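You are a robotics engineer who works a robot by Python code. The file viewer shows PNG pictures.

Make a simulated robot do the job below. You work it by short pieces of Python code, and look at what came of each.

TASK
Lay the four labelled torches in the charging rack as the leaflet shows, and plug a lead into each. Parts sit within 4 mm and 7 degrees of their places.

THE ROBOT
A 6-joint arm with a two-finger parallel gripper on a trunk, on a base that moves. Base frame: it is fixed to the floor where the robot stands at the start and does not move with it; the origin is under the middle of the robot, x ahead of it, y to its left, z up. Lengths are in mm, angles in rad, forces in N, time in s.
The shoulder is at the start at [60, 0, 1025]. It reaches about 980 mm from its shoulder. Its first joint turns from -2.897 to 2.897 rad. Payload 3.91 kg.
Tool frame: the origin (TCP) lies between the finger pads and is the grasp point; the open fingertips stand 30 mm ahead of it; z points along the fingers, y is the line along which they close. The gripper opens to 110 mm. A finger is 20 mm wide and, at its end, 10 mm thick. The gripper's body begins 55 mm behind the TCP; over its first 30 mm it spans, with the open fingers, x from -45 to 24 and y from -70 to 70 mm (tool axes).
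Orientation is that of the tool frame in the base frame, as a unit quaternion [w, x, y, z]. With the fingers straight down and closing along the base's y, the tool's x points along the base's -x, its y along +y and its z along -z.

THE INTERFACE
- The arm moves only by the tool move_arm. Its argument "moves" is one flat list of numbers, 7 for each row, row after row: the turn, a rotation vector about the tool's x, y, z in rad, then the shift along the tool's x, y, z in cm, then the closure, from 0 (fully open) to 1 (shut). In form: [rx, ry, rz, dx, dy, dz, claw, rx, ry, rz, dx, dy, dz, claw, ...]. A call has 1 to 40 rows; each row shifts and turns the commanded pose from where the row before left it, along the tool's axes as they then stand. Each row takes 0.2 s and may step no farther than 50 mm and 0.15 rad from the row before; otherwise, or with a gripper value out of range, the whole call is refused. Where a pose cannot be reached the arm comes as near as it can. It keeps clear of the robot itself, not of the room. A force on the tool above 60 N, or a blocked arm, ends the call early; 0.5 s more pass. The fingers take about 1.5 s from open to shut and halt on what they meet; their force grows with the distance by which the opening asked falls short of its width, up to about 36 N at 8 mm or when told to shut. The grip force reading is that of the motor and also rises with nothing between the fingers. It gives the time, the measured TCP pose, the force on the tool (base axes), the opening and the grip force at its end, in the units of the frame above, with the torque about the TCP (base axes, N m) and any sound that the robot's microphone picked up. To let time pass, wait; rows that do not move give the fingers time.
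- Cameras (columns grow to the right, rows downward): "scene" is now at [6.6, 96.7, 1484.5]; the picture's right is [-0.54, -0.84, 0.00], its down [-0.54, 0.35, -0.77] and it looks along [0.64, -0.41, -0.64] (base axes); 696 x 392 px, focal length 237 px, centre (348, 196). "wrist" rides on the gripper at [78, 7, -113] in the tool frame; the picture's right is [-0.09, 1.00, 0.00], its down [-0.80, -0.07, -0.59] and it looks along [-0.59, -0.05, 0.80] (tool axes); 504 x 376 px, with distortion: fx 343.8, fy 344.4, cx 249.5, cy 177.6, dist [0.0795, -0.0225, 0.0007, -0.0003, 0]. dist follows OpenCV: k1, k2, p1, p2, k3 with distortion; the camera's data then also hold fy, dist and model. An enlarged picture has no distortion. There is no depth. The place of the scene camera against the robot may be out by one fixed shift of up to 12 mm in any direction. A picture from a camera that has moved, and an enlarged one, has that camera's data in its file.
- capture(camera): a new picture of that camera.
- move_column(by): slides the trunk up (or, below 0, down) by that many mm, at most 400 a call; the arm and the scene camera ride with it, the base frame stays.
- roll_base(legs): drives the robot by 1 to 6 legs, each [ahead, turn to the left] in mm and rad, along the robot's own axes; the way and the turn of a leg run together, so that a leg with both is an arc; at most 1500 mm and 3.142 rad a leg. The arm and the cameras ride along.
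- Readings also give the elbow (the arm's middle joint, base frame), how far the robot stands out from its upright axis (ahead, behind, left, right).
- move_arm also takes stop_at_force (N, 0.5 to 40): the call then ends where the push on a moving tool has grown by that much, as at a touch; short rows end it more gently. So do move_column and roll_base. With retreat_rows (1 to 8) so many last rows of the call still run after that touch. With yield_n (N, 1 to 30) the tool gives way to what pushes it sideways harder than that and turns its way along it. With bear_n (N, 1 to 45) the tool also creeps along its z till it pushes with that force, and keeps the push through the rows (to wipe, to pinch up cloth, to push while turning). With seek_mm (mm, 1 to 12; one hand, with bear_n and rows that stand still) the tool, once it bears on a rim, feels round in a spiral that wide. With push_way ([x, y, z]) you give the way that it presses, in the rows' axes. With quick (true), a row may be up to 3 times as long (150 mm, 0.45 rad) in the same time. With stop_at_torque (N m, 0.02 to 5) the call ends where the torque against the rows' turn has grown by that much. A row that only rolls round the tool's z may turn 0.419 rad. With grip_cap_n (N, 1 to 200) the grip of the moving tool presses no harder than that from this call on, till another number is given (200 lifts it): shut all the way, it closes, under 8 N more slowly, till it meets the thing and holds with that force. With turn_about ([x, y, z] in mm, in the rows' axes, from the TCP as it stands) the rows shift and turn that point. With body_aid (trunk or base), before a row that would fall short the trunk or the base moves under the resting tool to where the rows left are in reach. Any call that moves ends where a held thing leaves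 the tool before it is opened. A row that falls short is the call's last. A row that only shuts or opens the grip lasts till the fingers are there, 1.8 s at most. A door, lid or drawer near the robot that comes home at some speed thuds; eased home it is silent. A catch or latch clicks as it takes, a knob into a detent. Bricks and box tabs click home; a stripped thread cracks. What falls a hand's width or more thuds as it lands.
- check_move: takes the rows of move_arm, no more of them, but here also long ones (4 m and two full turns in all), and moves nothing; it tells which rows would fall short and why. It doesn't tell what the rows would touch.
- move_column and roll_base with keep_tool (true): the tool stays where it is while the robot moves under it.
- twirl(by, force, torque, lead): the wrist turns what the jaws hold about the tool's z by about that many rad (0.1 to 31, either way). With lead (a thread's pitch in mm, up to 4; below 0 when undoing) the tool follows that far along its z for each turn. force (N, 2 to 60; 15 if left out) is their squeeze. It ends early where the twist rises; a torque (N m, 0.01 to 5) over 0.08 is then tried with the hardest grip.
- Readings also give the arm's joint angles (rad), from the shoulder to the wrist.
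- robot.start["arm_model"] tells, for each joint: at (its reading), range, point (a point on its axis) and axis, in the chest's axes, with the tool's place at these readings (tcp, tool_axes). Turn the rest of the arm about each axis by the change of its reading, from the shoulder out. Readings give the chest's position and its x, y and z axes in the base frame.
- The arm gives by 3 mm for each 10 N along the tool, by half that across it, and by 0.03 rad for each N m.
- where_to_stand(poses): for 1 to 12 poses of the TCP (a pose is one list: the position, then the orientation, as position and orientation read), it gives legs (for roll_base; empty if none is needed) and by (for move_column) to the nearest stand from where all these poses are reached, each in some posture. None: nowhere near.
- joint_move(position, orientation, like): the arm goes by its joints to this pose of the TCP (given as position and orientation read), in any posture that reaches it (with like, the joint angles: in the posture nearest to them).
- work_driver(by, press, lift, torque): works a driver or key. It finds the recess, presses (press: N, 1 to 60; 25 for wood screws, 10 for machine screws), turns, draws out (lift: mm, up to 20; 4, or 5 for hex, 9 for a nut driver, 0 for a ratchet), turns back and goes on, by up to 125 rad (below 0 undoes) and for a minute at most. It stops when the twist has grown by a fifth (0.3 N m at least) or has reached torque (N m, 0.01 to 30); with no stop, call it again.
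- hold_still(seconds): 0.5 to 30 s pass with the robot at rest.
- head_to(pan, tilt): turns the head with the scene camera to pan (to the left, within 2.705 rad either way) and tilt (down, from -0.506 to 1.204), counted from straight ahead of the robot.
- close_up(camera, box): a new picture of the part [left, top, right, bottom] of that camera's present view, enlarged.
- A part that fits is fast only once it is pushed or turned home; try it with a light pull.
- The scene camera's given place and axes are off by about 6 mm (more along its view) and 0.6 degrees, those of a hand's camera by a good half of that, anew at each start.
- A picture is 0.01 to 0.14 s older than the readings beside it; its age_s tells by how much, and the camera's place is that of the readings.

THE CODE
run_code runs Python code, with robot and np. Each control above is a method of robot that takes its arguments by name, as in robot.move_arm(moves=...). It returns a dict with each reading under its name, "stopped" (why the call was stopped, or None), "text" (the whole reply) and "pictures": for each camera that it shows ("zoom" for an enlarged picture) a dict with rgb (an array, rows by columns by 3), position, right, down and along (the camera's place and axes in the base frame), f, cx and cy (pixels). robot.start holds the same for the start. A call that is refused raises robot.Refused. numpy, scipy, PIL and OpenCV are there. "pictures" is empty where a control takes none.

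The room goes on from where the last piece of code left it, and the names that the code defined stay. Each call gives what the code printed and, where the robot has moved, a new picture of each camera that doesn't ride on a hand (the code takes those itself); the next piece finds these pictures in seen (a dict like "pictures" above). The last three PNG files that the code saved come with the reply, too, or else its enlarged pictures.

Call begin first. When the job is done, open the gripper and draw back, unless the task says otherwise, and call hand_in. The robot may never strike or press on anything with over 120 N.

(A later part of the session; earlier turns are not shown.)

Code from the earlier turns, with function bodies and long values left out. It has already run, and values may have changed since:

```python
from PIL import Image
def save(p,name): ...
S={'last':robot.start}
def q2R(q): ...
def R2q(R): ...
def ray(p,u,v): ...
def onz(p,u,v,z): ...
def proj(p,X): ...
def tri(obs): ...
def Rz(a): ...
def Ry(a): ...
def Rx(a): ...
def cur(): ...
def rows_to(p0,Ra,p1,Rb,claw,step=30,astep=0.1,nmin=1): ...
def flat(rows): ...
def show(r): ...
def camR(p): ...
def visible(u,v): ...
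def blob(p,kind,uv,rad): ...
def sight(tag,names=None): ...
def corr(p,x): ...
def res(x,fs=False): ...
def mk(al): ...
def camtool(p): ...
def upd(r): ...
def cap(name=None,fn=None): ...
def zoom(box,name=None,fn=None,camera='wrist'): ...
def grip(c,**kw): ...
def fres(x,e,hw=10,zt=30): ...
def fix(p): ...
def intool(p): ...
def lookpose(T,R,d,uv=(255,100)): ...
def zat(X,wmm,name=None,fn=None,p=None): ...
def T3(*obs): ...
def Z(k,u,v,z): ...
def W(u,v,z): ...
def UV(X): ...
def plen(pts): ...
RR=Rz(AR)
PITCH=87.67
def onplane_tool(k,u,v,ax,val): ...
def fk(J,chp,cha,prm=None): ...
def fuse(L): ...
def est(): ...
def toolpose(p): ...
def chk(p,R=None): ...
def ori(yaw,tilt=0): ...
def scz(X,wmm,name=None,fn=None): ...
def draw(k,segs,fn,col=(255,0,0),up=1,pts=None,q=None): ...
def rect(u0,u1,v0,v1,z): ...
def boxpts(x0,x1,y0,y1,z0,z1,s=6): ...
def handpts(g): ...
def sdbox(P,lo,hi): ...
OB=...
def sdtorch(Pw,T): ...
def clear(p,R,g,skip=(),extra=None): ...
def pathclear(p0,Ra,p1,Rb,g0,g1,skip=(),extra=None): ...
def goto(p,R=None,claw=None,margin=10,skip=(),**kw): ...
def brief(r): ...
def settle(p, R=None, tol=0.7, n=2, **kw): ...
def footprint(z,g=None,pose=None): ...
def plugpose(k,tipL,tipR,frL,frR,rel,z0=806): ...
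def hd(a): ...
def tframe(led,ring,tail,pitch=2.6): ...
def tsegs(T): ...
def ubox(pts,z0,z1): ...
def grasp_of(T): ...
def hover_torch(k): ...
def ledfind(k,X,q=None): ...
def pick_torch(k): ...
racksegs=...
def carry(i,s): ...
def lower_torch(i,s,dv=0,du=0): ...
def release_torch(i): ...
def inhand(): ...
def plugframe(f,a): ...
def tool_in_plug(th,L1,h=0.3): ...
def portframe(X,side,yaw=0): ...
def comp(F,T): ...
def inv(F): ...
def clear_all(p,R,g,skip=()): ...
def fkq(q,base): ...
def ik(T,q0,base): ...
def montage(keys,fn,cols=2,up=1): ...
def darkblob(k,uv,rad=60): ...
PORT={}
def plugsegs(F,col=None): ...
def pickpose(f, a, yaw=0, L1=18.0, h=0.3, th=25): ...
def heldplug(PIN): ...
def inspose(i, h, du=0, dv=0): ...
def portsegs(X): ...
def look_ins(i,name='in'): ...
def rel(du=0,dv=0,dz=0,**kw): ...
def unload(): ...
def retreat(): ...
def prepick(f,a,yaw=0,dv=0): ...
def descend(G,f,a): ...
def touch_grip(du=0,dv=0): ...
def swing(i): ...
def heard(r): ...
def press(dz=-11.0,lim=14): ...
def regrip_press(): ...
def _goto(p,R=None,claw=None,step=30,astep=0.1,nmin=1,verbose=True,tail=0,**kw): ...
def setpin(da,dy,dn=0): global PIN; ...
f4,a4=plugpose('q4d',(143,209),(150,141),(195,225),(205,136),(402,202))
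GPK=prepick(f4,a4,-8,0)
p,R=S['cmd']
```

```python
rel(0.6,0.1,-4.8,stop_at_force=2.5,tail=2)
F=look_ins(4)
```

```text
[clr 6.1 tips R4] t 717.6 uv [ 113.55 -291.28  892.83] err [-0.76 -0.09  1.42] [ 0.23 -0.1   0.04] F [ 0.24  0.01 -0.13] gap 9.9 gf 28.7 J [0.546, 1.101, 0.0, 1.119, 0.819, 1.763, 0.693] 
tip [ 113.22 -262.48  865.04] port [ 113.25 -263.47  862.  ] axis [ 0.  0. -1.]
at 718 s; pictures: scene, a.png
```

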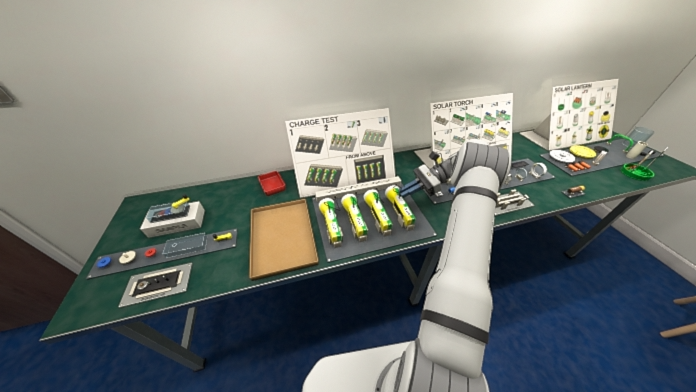

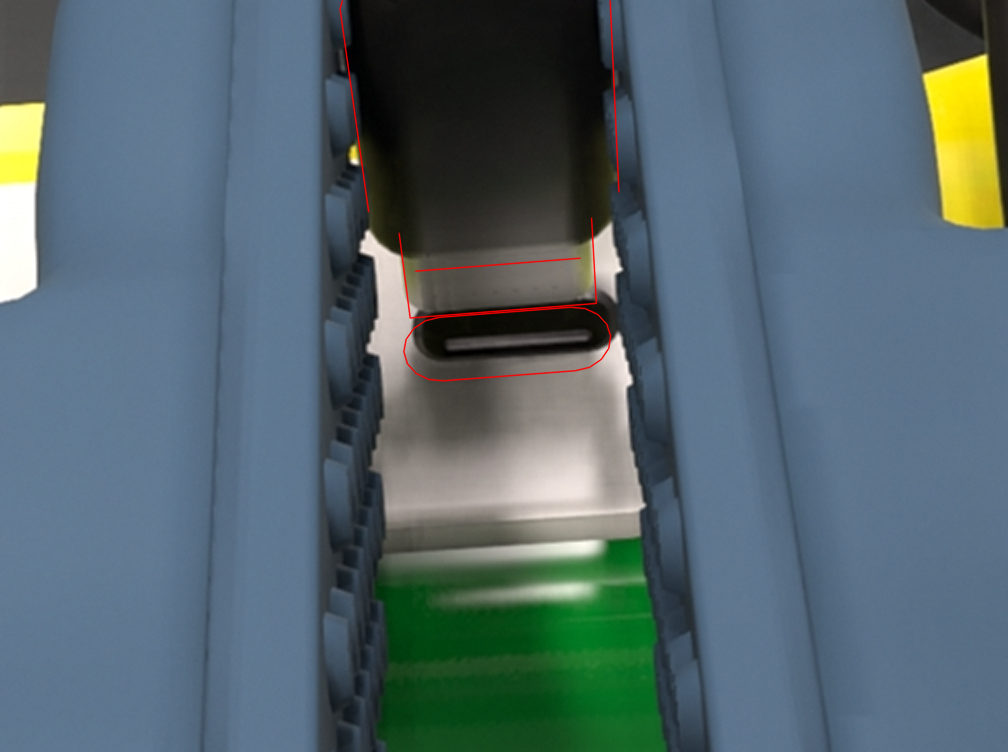

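```python
rel(0.6,0.0,-1.6,stop_at_force=2.5,tail=2,step=0.5)
F=look_ins(4)
```

```text
[clr 4.5 tips R4] t 719.0 uv [ 113.94 -291.52  890.52] err [-0.96 -0.33  0.7 ] [ 0.3  -0.15  0.1 ] F [0.11 0.37 0.51] gap 9.9 gf 28.4 J [0.545, 1.105, 0.0, 1.114, 0.819, 1.763, 0.693] 
tip [ 114.24 -262.59  862.76] port [ 113.25 -263.47  862.  ] axis [ 0.  0. -1.]
at 719 s; pictures: scene, a.png
```

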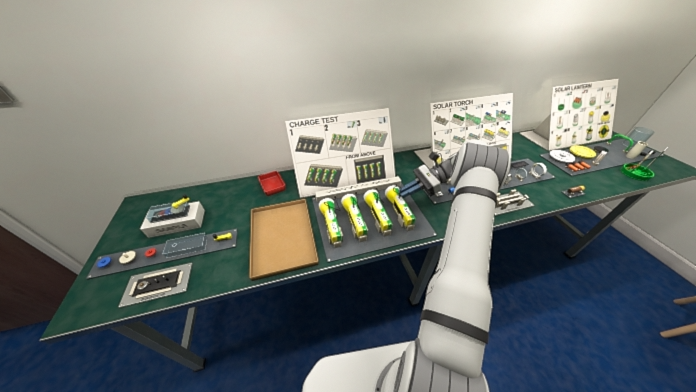

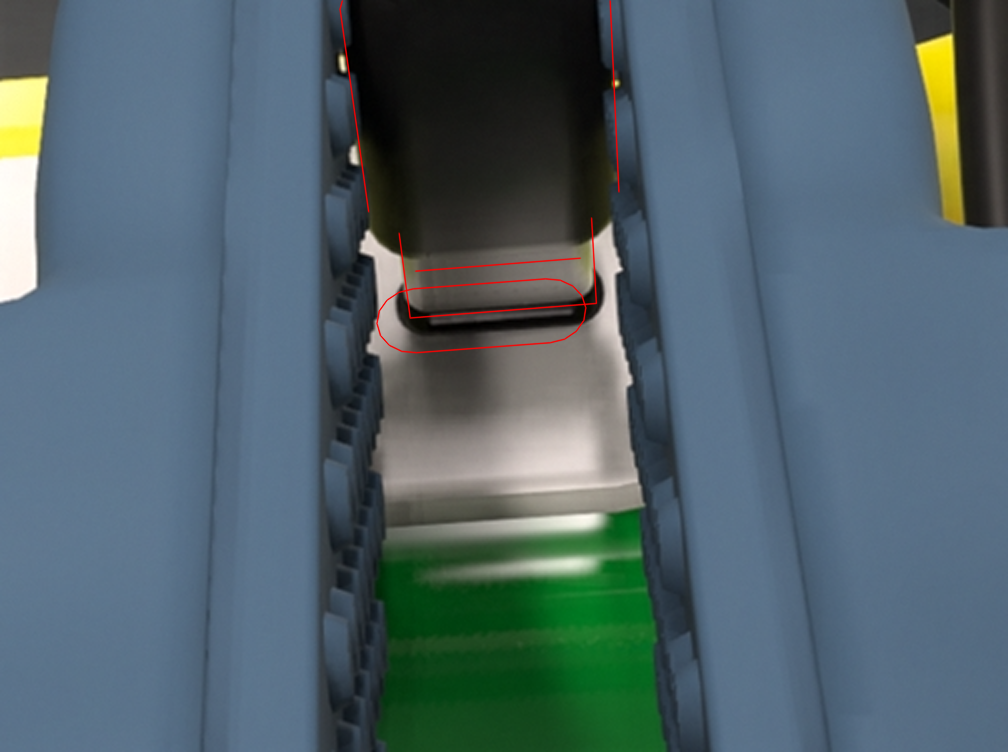

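```python
r=rel(0,0.1,-5.0,stop_at_force=2.5,step=0.4,margin=-6)
r=upd(robot.hold_still(seconds=0.6)); print('F',RR.T@np.array(r['mean force']))
F=look_ins(4)
```

```text
[clr -0.4 tips R4] t 720.9 uv [ 115.02 -291.19  889.16] err [ 0.12 -0.1   4.34] [ 0.33 -0.08  0.07] F [0.48 0.86 2.5 ] gap 9.9 gf 28.5 J [0.545, 1.108, 0.0, 1.115, 0.819, 1.761, 0.693] STOP stopped in row 7: the force on the tool changed by as much as was asked; the commanded pos
F [0.17 0.29 0.53]
tip [ 114.76 -261.92  861.11] port [ 113.25 -263.47  862.  ] axis [ 0.  0. -1.]
at 722 s; pictures: scene, a.png
```

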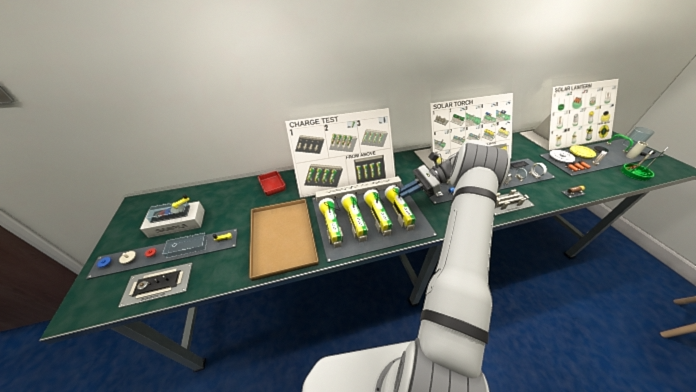

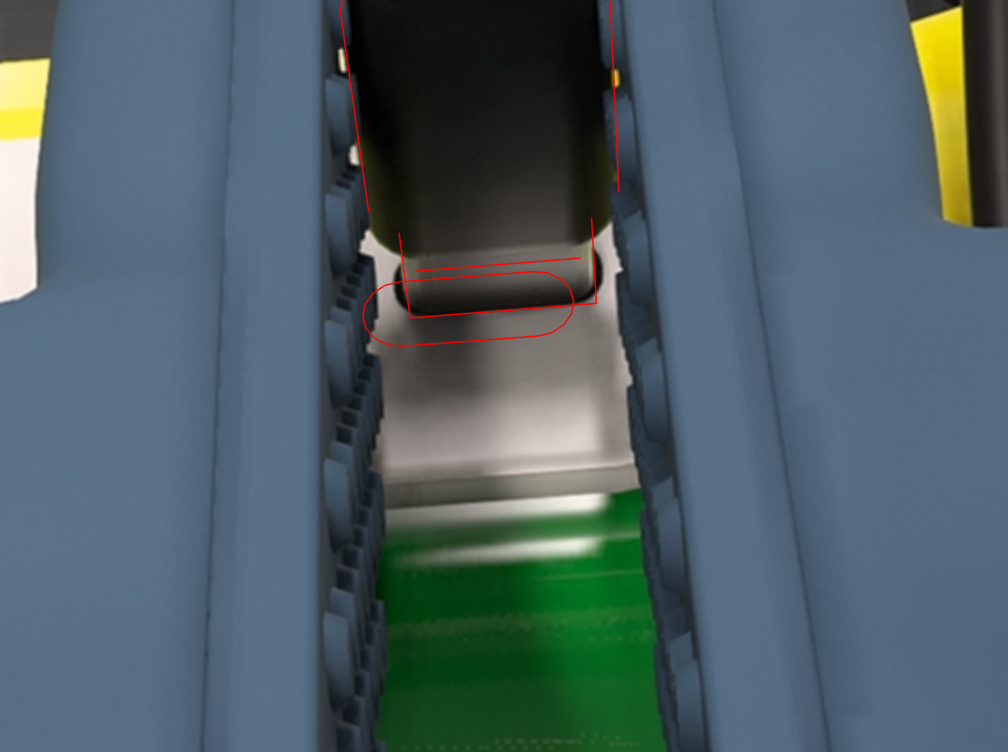

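```python
z0=est()[0][2]
r=rel(0,0,-5.0,stop_at_force=7,step=0.4,margin=-9); print(heard(r))
r=upd(robot.hold_still(seconds=0.6)); print('F',RR.T@np.array(r['mean force']),RR.T@np.array(r['ft_torque']))
F=look_ins(4); dz=z0-est()[0][2]; print(dz); Image.open('a.png').save('b.png')
if dz>0.7:
    press(-11.5); F=look_ins(4)
```

```text
[clr -1.0 tips R4] t 724.5 uv [ 114.35 -290.77  887.71] err [-0.68  0.41  3.56] [-0.14 -0.09  0.03] F [ 0.36 -0.44  2.1 ] gap 9.9 gf 28.0 J [0.545, 1.108, 0.0, 1.115, 0.819, 1.759, 0.691] STOP stopped in row 13: the force on the tool changed by as much as was asked; the commanded po
[]
F [-0.06  0.04  0.62] [ 0.04 -0.01 -0.01]
tip [ 114.14 -261.92  860.11] port [ 113.25 -263.47  862.  ] axis [ 0.  0. -1.]
0.9943754142225316
[clr -8.7 tips R4] t 730.5 uv [ 114.15 -290.98  882.56] err [-0.2  -0.41  6.34] [ 0.74 -0.17  0.06] F [-0.05  0.27 13.39] gap 9.9 gf 28.9 J [0.546, 1.127, 0.0, 1.103, 0.826, 1.766, 0.684] 
['heard: snap']
F [ 0.34  0.59 12.93] T [ 0.34  0.05 -0.02] []
tip [ 114.48 -261.82  855.02] port [ 113.25 -263.47  862.  ] axis [ 0.01  0.02 -1.  ]
at 731 s; pictures: scene, b.png, a.png
```

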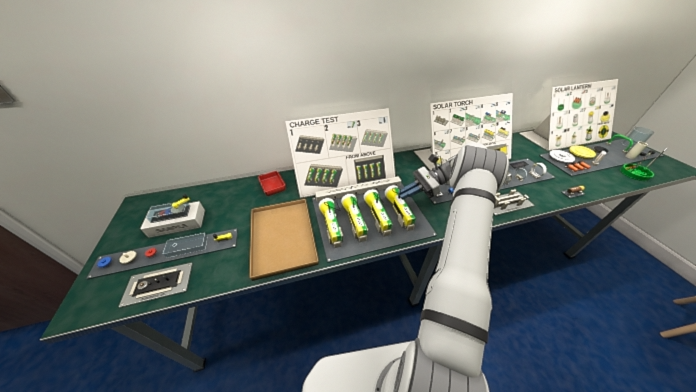

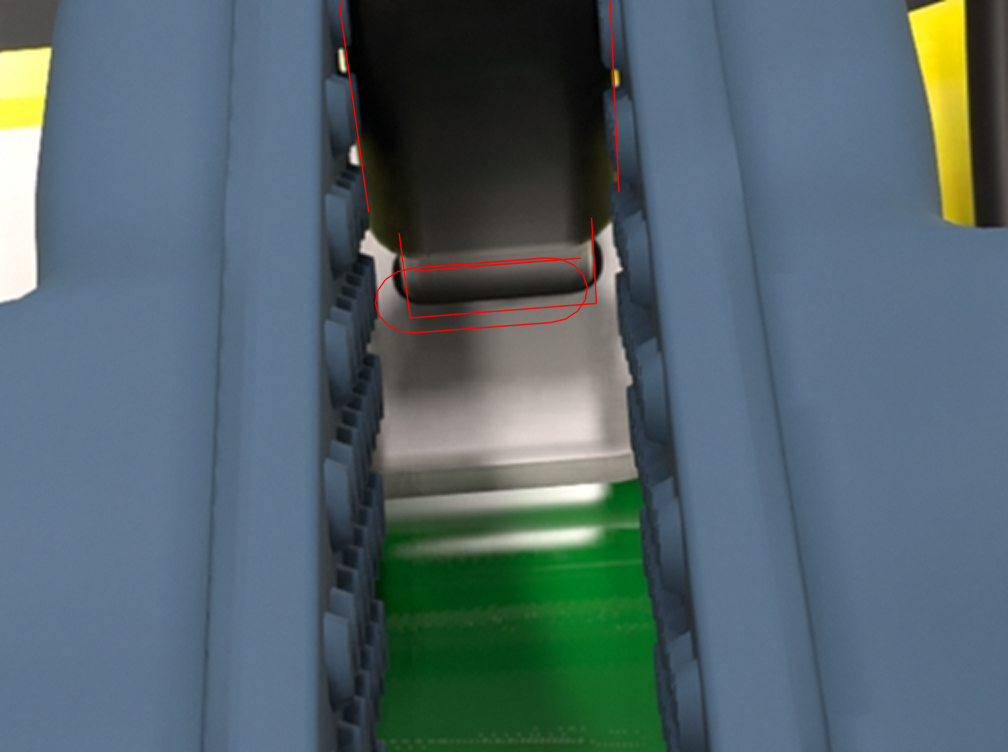

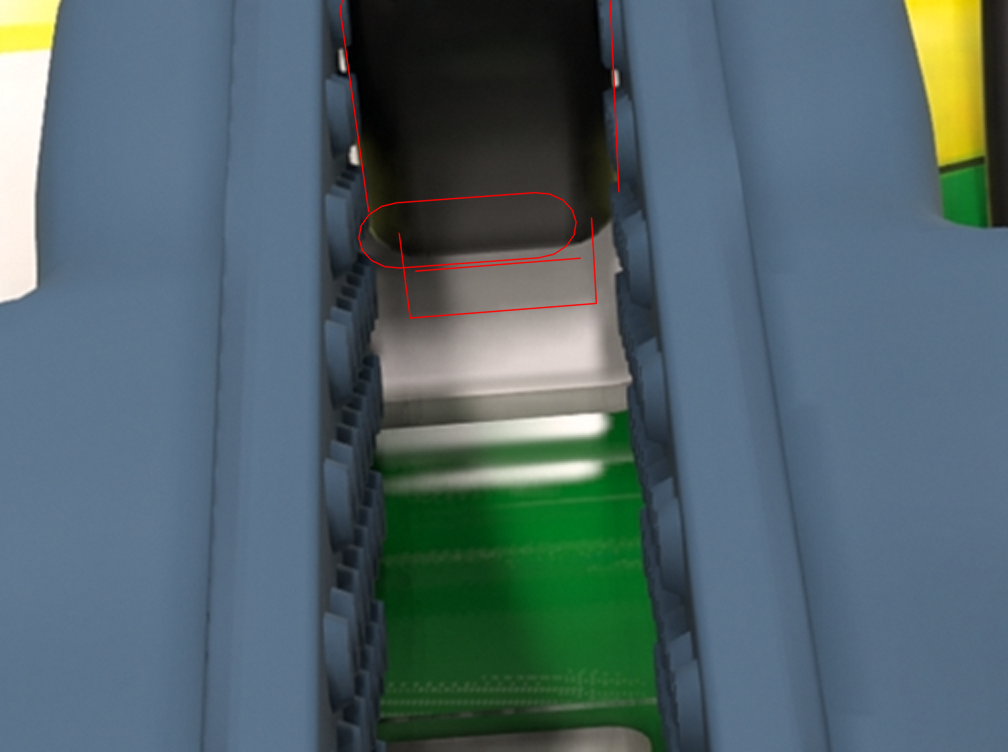

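```python
unload(); grip(0.8); retreat()
p=cap('i1'); zat(PORT[4]+[0,0,8],45,'i4a',None,p)
OB['plug4']=((102,-12-3*PITCH,860),(150,22-3*PITCH,930))
goto(W(70,-370,1000),ori(-90,40),claw=0.0); grip(0.0)
goto(W(40,-250,1050),ori(-30,15))
R=ori(0,20)
for i in (4,3,2,1):
    goto(lookpose(W(92,-(i-1)*PITCH,850),R,370,uv=(255,108)),R,verbose=False)
    p=cap(); zat(W(92,-(i-1)*PITCH,850),270,'fin%d'%i,None,p)
    T=(W(7.8,-PITCH*(i-1),839.3),RR.copy()); draw('fin%d'%i,tsegs(T)+racksegs,'f%d.png'%i)
    X=T[0]+T[1]@[93.6,0,23.2]; zat(X,40,'fl%d'%i,None,p); b,uv=ledfind('fl%d'%i,X); print(i,'LED offset',None if b is None else RR.T@(Z('fl%d'%i,b[1],b[2],862.3)-X))
montage([np.array(Image.open('f%d.png'%i)) for i in (4,3,2,1)],'a.png')
montage(['i1a','i2a','i3a','i4a'],'b.png')
```

```text
F [ 0.07  0.75 13.07]
F [-0.48 -0.83  2.8 ]
F [-0.15  0.06  0.78]
t 735.4 pos [696.3, -322.6, 883.7] q [-0.399, 0.565, 0.624, 0.363] F [-0.7, 0.7, 1.6] T [-0.01, 0.0, 0.02] gap 21.7 gf 0.1 stop None
[clr -0.3 tips R4] t 736.9 uv [ 114.48 -302.58  887.13] err [ 0.13 -1.12 -0.04] [0.07 0.12 0.08] F [ 0.44  0.36 -0.2 ] gap 21.8 gf 0.1 J [0.557, 1.131, 0.0, 1.07, 0.812, 1.784, 0.702] 
[clr 6.4 tips R4] t 739.3 uv [ 114.78 -344.6   912.22] err [0.42 0.44 0.91] [0.03 0.06 0.2 ] F [-0.23 -0.28 -0.3 ] gap 21.8 gf 0.1 J [0.602, 1.175, 0.0, 0.899, 0.806, 1.899, 0.768] 
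[clr 40.1 tips plug4] t 740.8 uv [  69.73 -370.7  1000.64] err [-0.27 -0.7   0.64] [ 0.01  0.25 -0.11] F [ 0.38 -0.24 -1.2 ] gap 109.9 gf 0.1 J [0.614, 0.822, 0.0, 1.154, 0.501, 1.662, 0.764] 
t 741.5 pos [659.2, -406.4, 1001.4] q [-0.255, 0.634, 0.694, 0.229] F [0.1, 0.6, 0.1] T [-0.05, -0.04, -0.04] gap 109.9 gf 0.0 stop None
[clr 64.1 tips plug4] t 744.4 uv [  40.49 -250.01 1049.23] err [ 0.49 -0.01 -0.77] [0.02 0.1  0.28] F [-0.23 -0.28  0.2 ] gap 109.9 gf 0.0 J [0.291, 0.463, 0.0, 1.532, 0.03, 1.408, 0.105] 
4 LED offset [-0.3  -0.42 -0.2 ]
3 LED offset [-0.09 -0.2  -0.2 ]
2 LED offset [ 0.02  1.31 -0.2 ]
1 LED offset [-0.38  0.19 -0.2 ]
at 749 s; pictures: scene, f1.png, a.png, b.png
```

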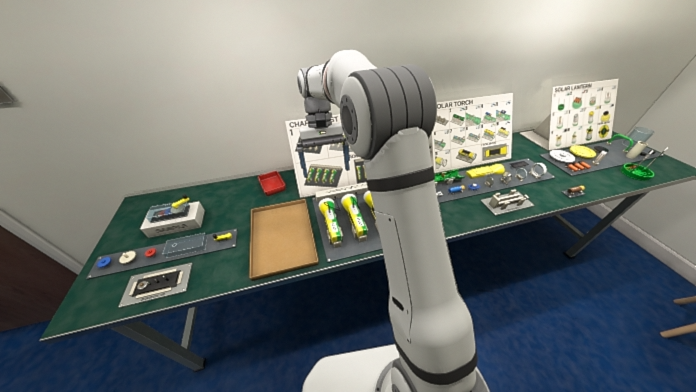

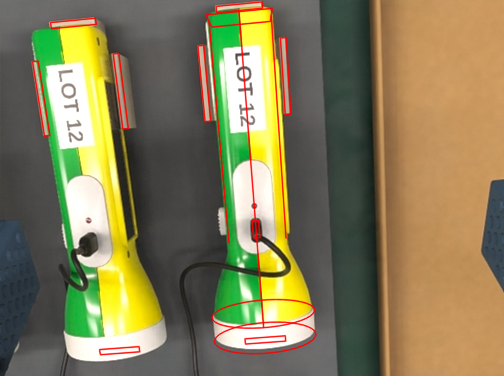

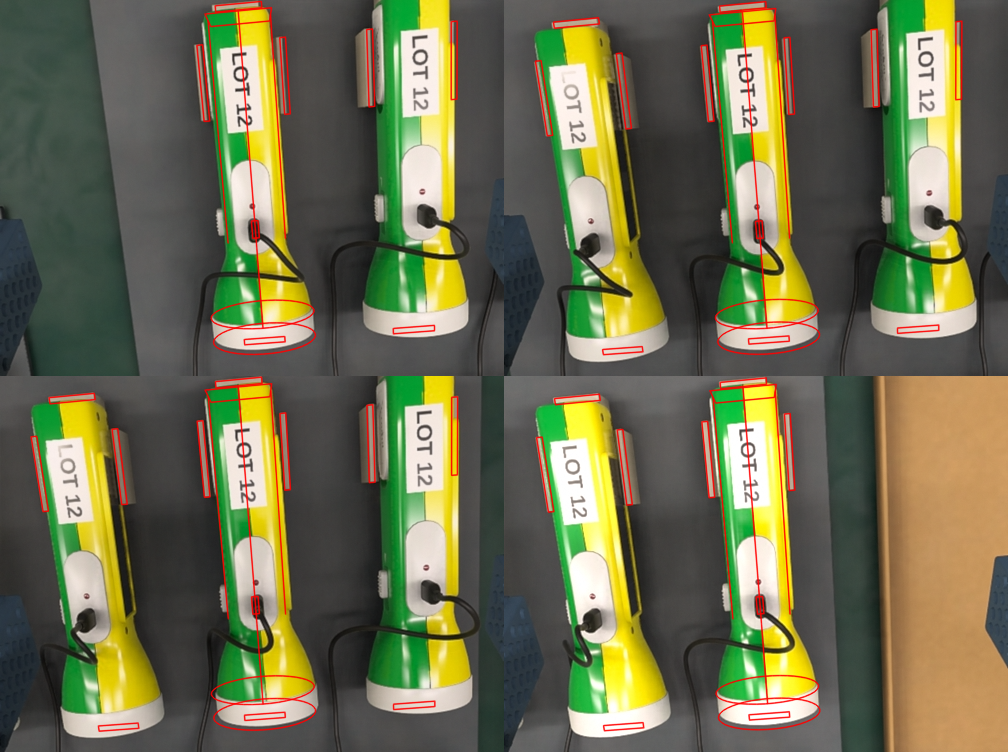

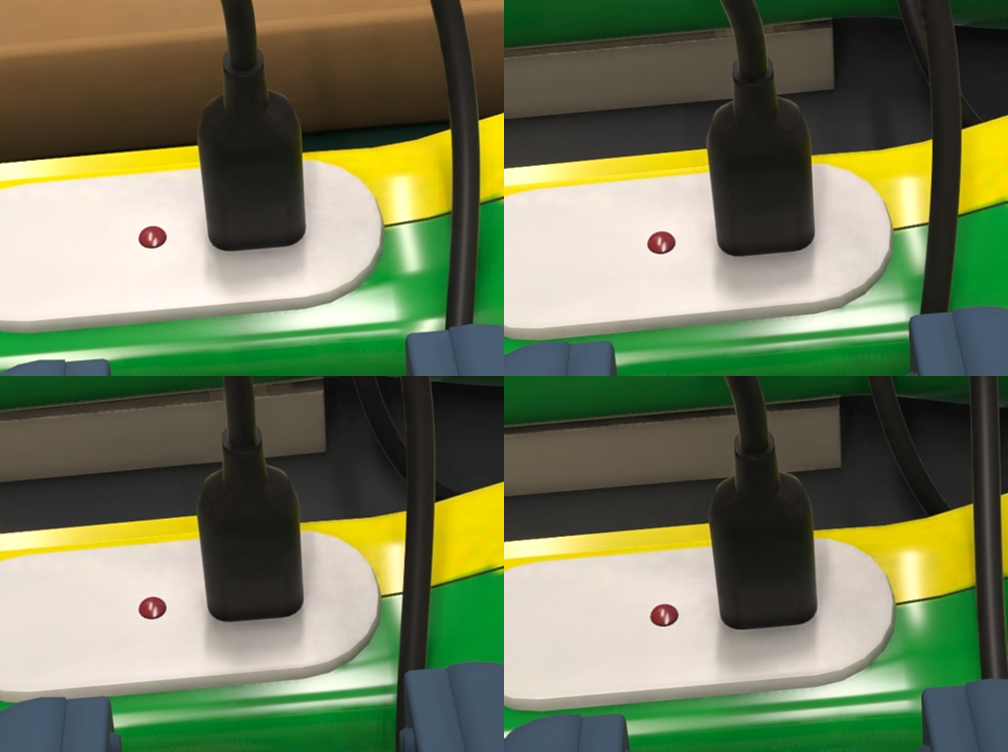

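```python
goto(W(20,-90,1040),ori(0,0))
R=ori(0,-18)
pp=lookpose(W(112,-131,865),R,330); print(chk(pp,R))
goto(pp,R)
upd(robot.hold_still(seconds=5))
p=cap('last'); 
for i in (1,2,3,4): zat(PORT[i]+[0,0,8],60,'z%d'%i,None,p)
montage(['z1','z2','z3','z4'],'a.png')
goto([480,-330,1130],ori(0,0))
r=upd(robot.head_to(pan=0.05,tilt=0.75))
scz(W(110,-100,850),620,None,'b.png')
print(r['text'])
```

```text
[clr 147.5 tips R3] t 750.6 uv [  22.86  -91.01 1040.85] err [ 2.86 -1.01  0.85] [-0.09  0.16 -0.08] F [ 0.02 -0.81  0.9 ] gap 109.9 gf 0.1 J [-0.035, 0.216, 0.0, 1.906, -0.002, 1.023, -0.077] 
every row is in reach
[clr 130.8 tips R2] t 752.0 uv [   6.06 -130.43 1026.21] err [-0.63 -1.99  1.25] [-0.14 -0.17 -0.  ] F [-0.47 -0.76  0.2 ] gap 109.9 gf 0.0 J [0.084, 0.08, 0.0, 2.159, 0.106, 0.595, -0.278] 
[clr 133.9 tips R2] t 759.0 uv [-102.29 -278.78 1131.55] err [-0.11 -1.    1.55] [-0.11 -0.09  0.26] F [-0.28 -0.88  0.5 ] gap 109.9 gf 0.1 J [0.483, -0.002, 0.0, 1.913, 0.0, 1.227, -0.602] 
t: 760.1
position: [479.8, -330.3, 1131.5]
orientation: [0.001, -0.05, 0.999, -0.002]
ft_force: [0.4, 0.1, -0.4]
ft_torque: [-0.01, -0.01, -0.01]
finger_gap: 109.9
grip_force: 0.1
joint angles: [0.482, 0.0, 0.0, 1.913, -0.002, 1.227, -0.599]
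elbow: [161.9, -156.4, 1425.7]
trunk travel left (down, up): [-450.0, 160.0]
robot x, y, heading: [70.7, -139.6, -0.019]
stands out: [466.0, 260.0, 263.0, 263.0]
chest position: [70.3, -137.8, 1025.1]
chest axes: [[0.9998, -0.02, -0.0001], [0.02, 0.9998, 0.0], [0.0001, 0.0, 1.0]]
head pan, tilt: [0.052, 0.749]
stops so far: 1, the hardest at 74 N
at 760 s; pictures: scene, a.png, b.png
```

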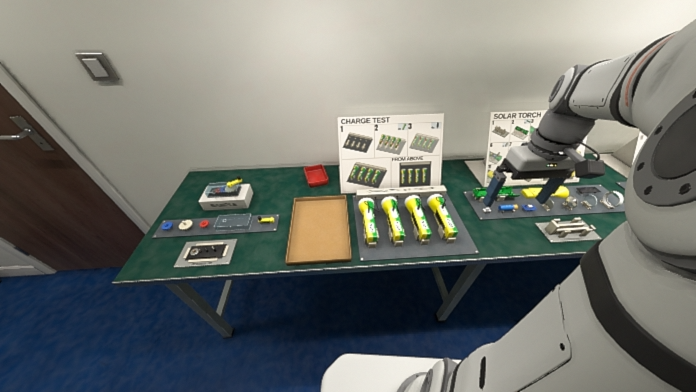

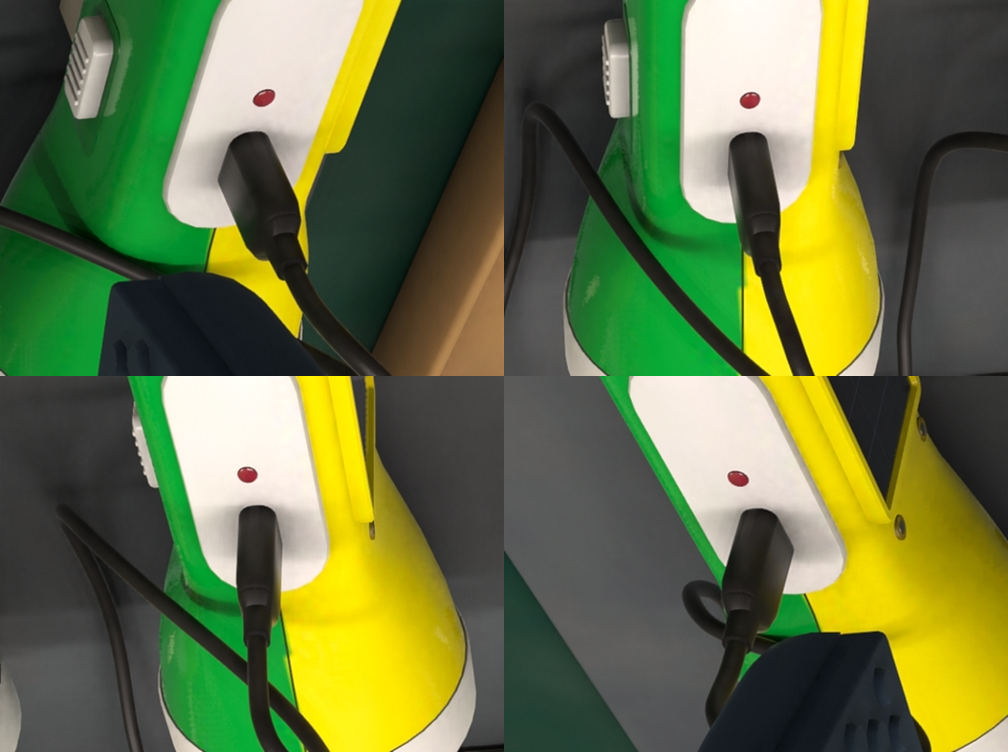

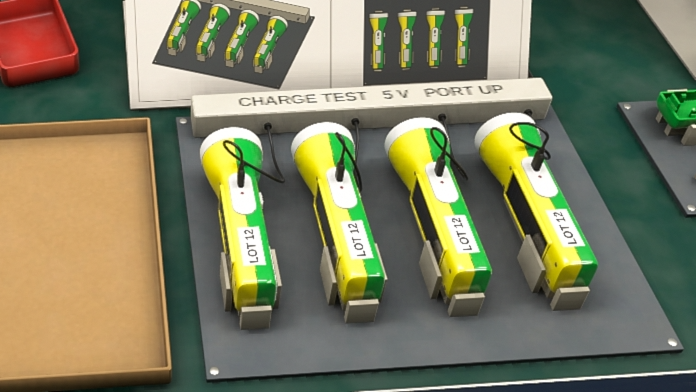

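Request:
hand_in()

```text
Handed in.
```

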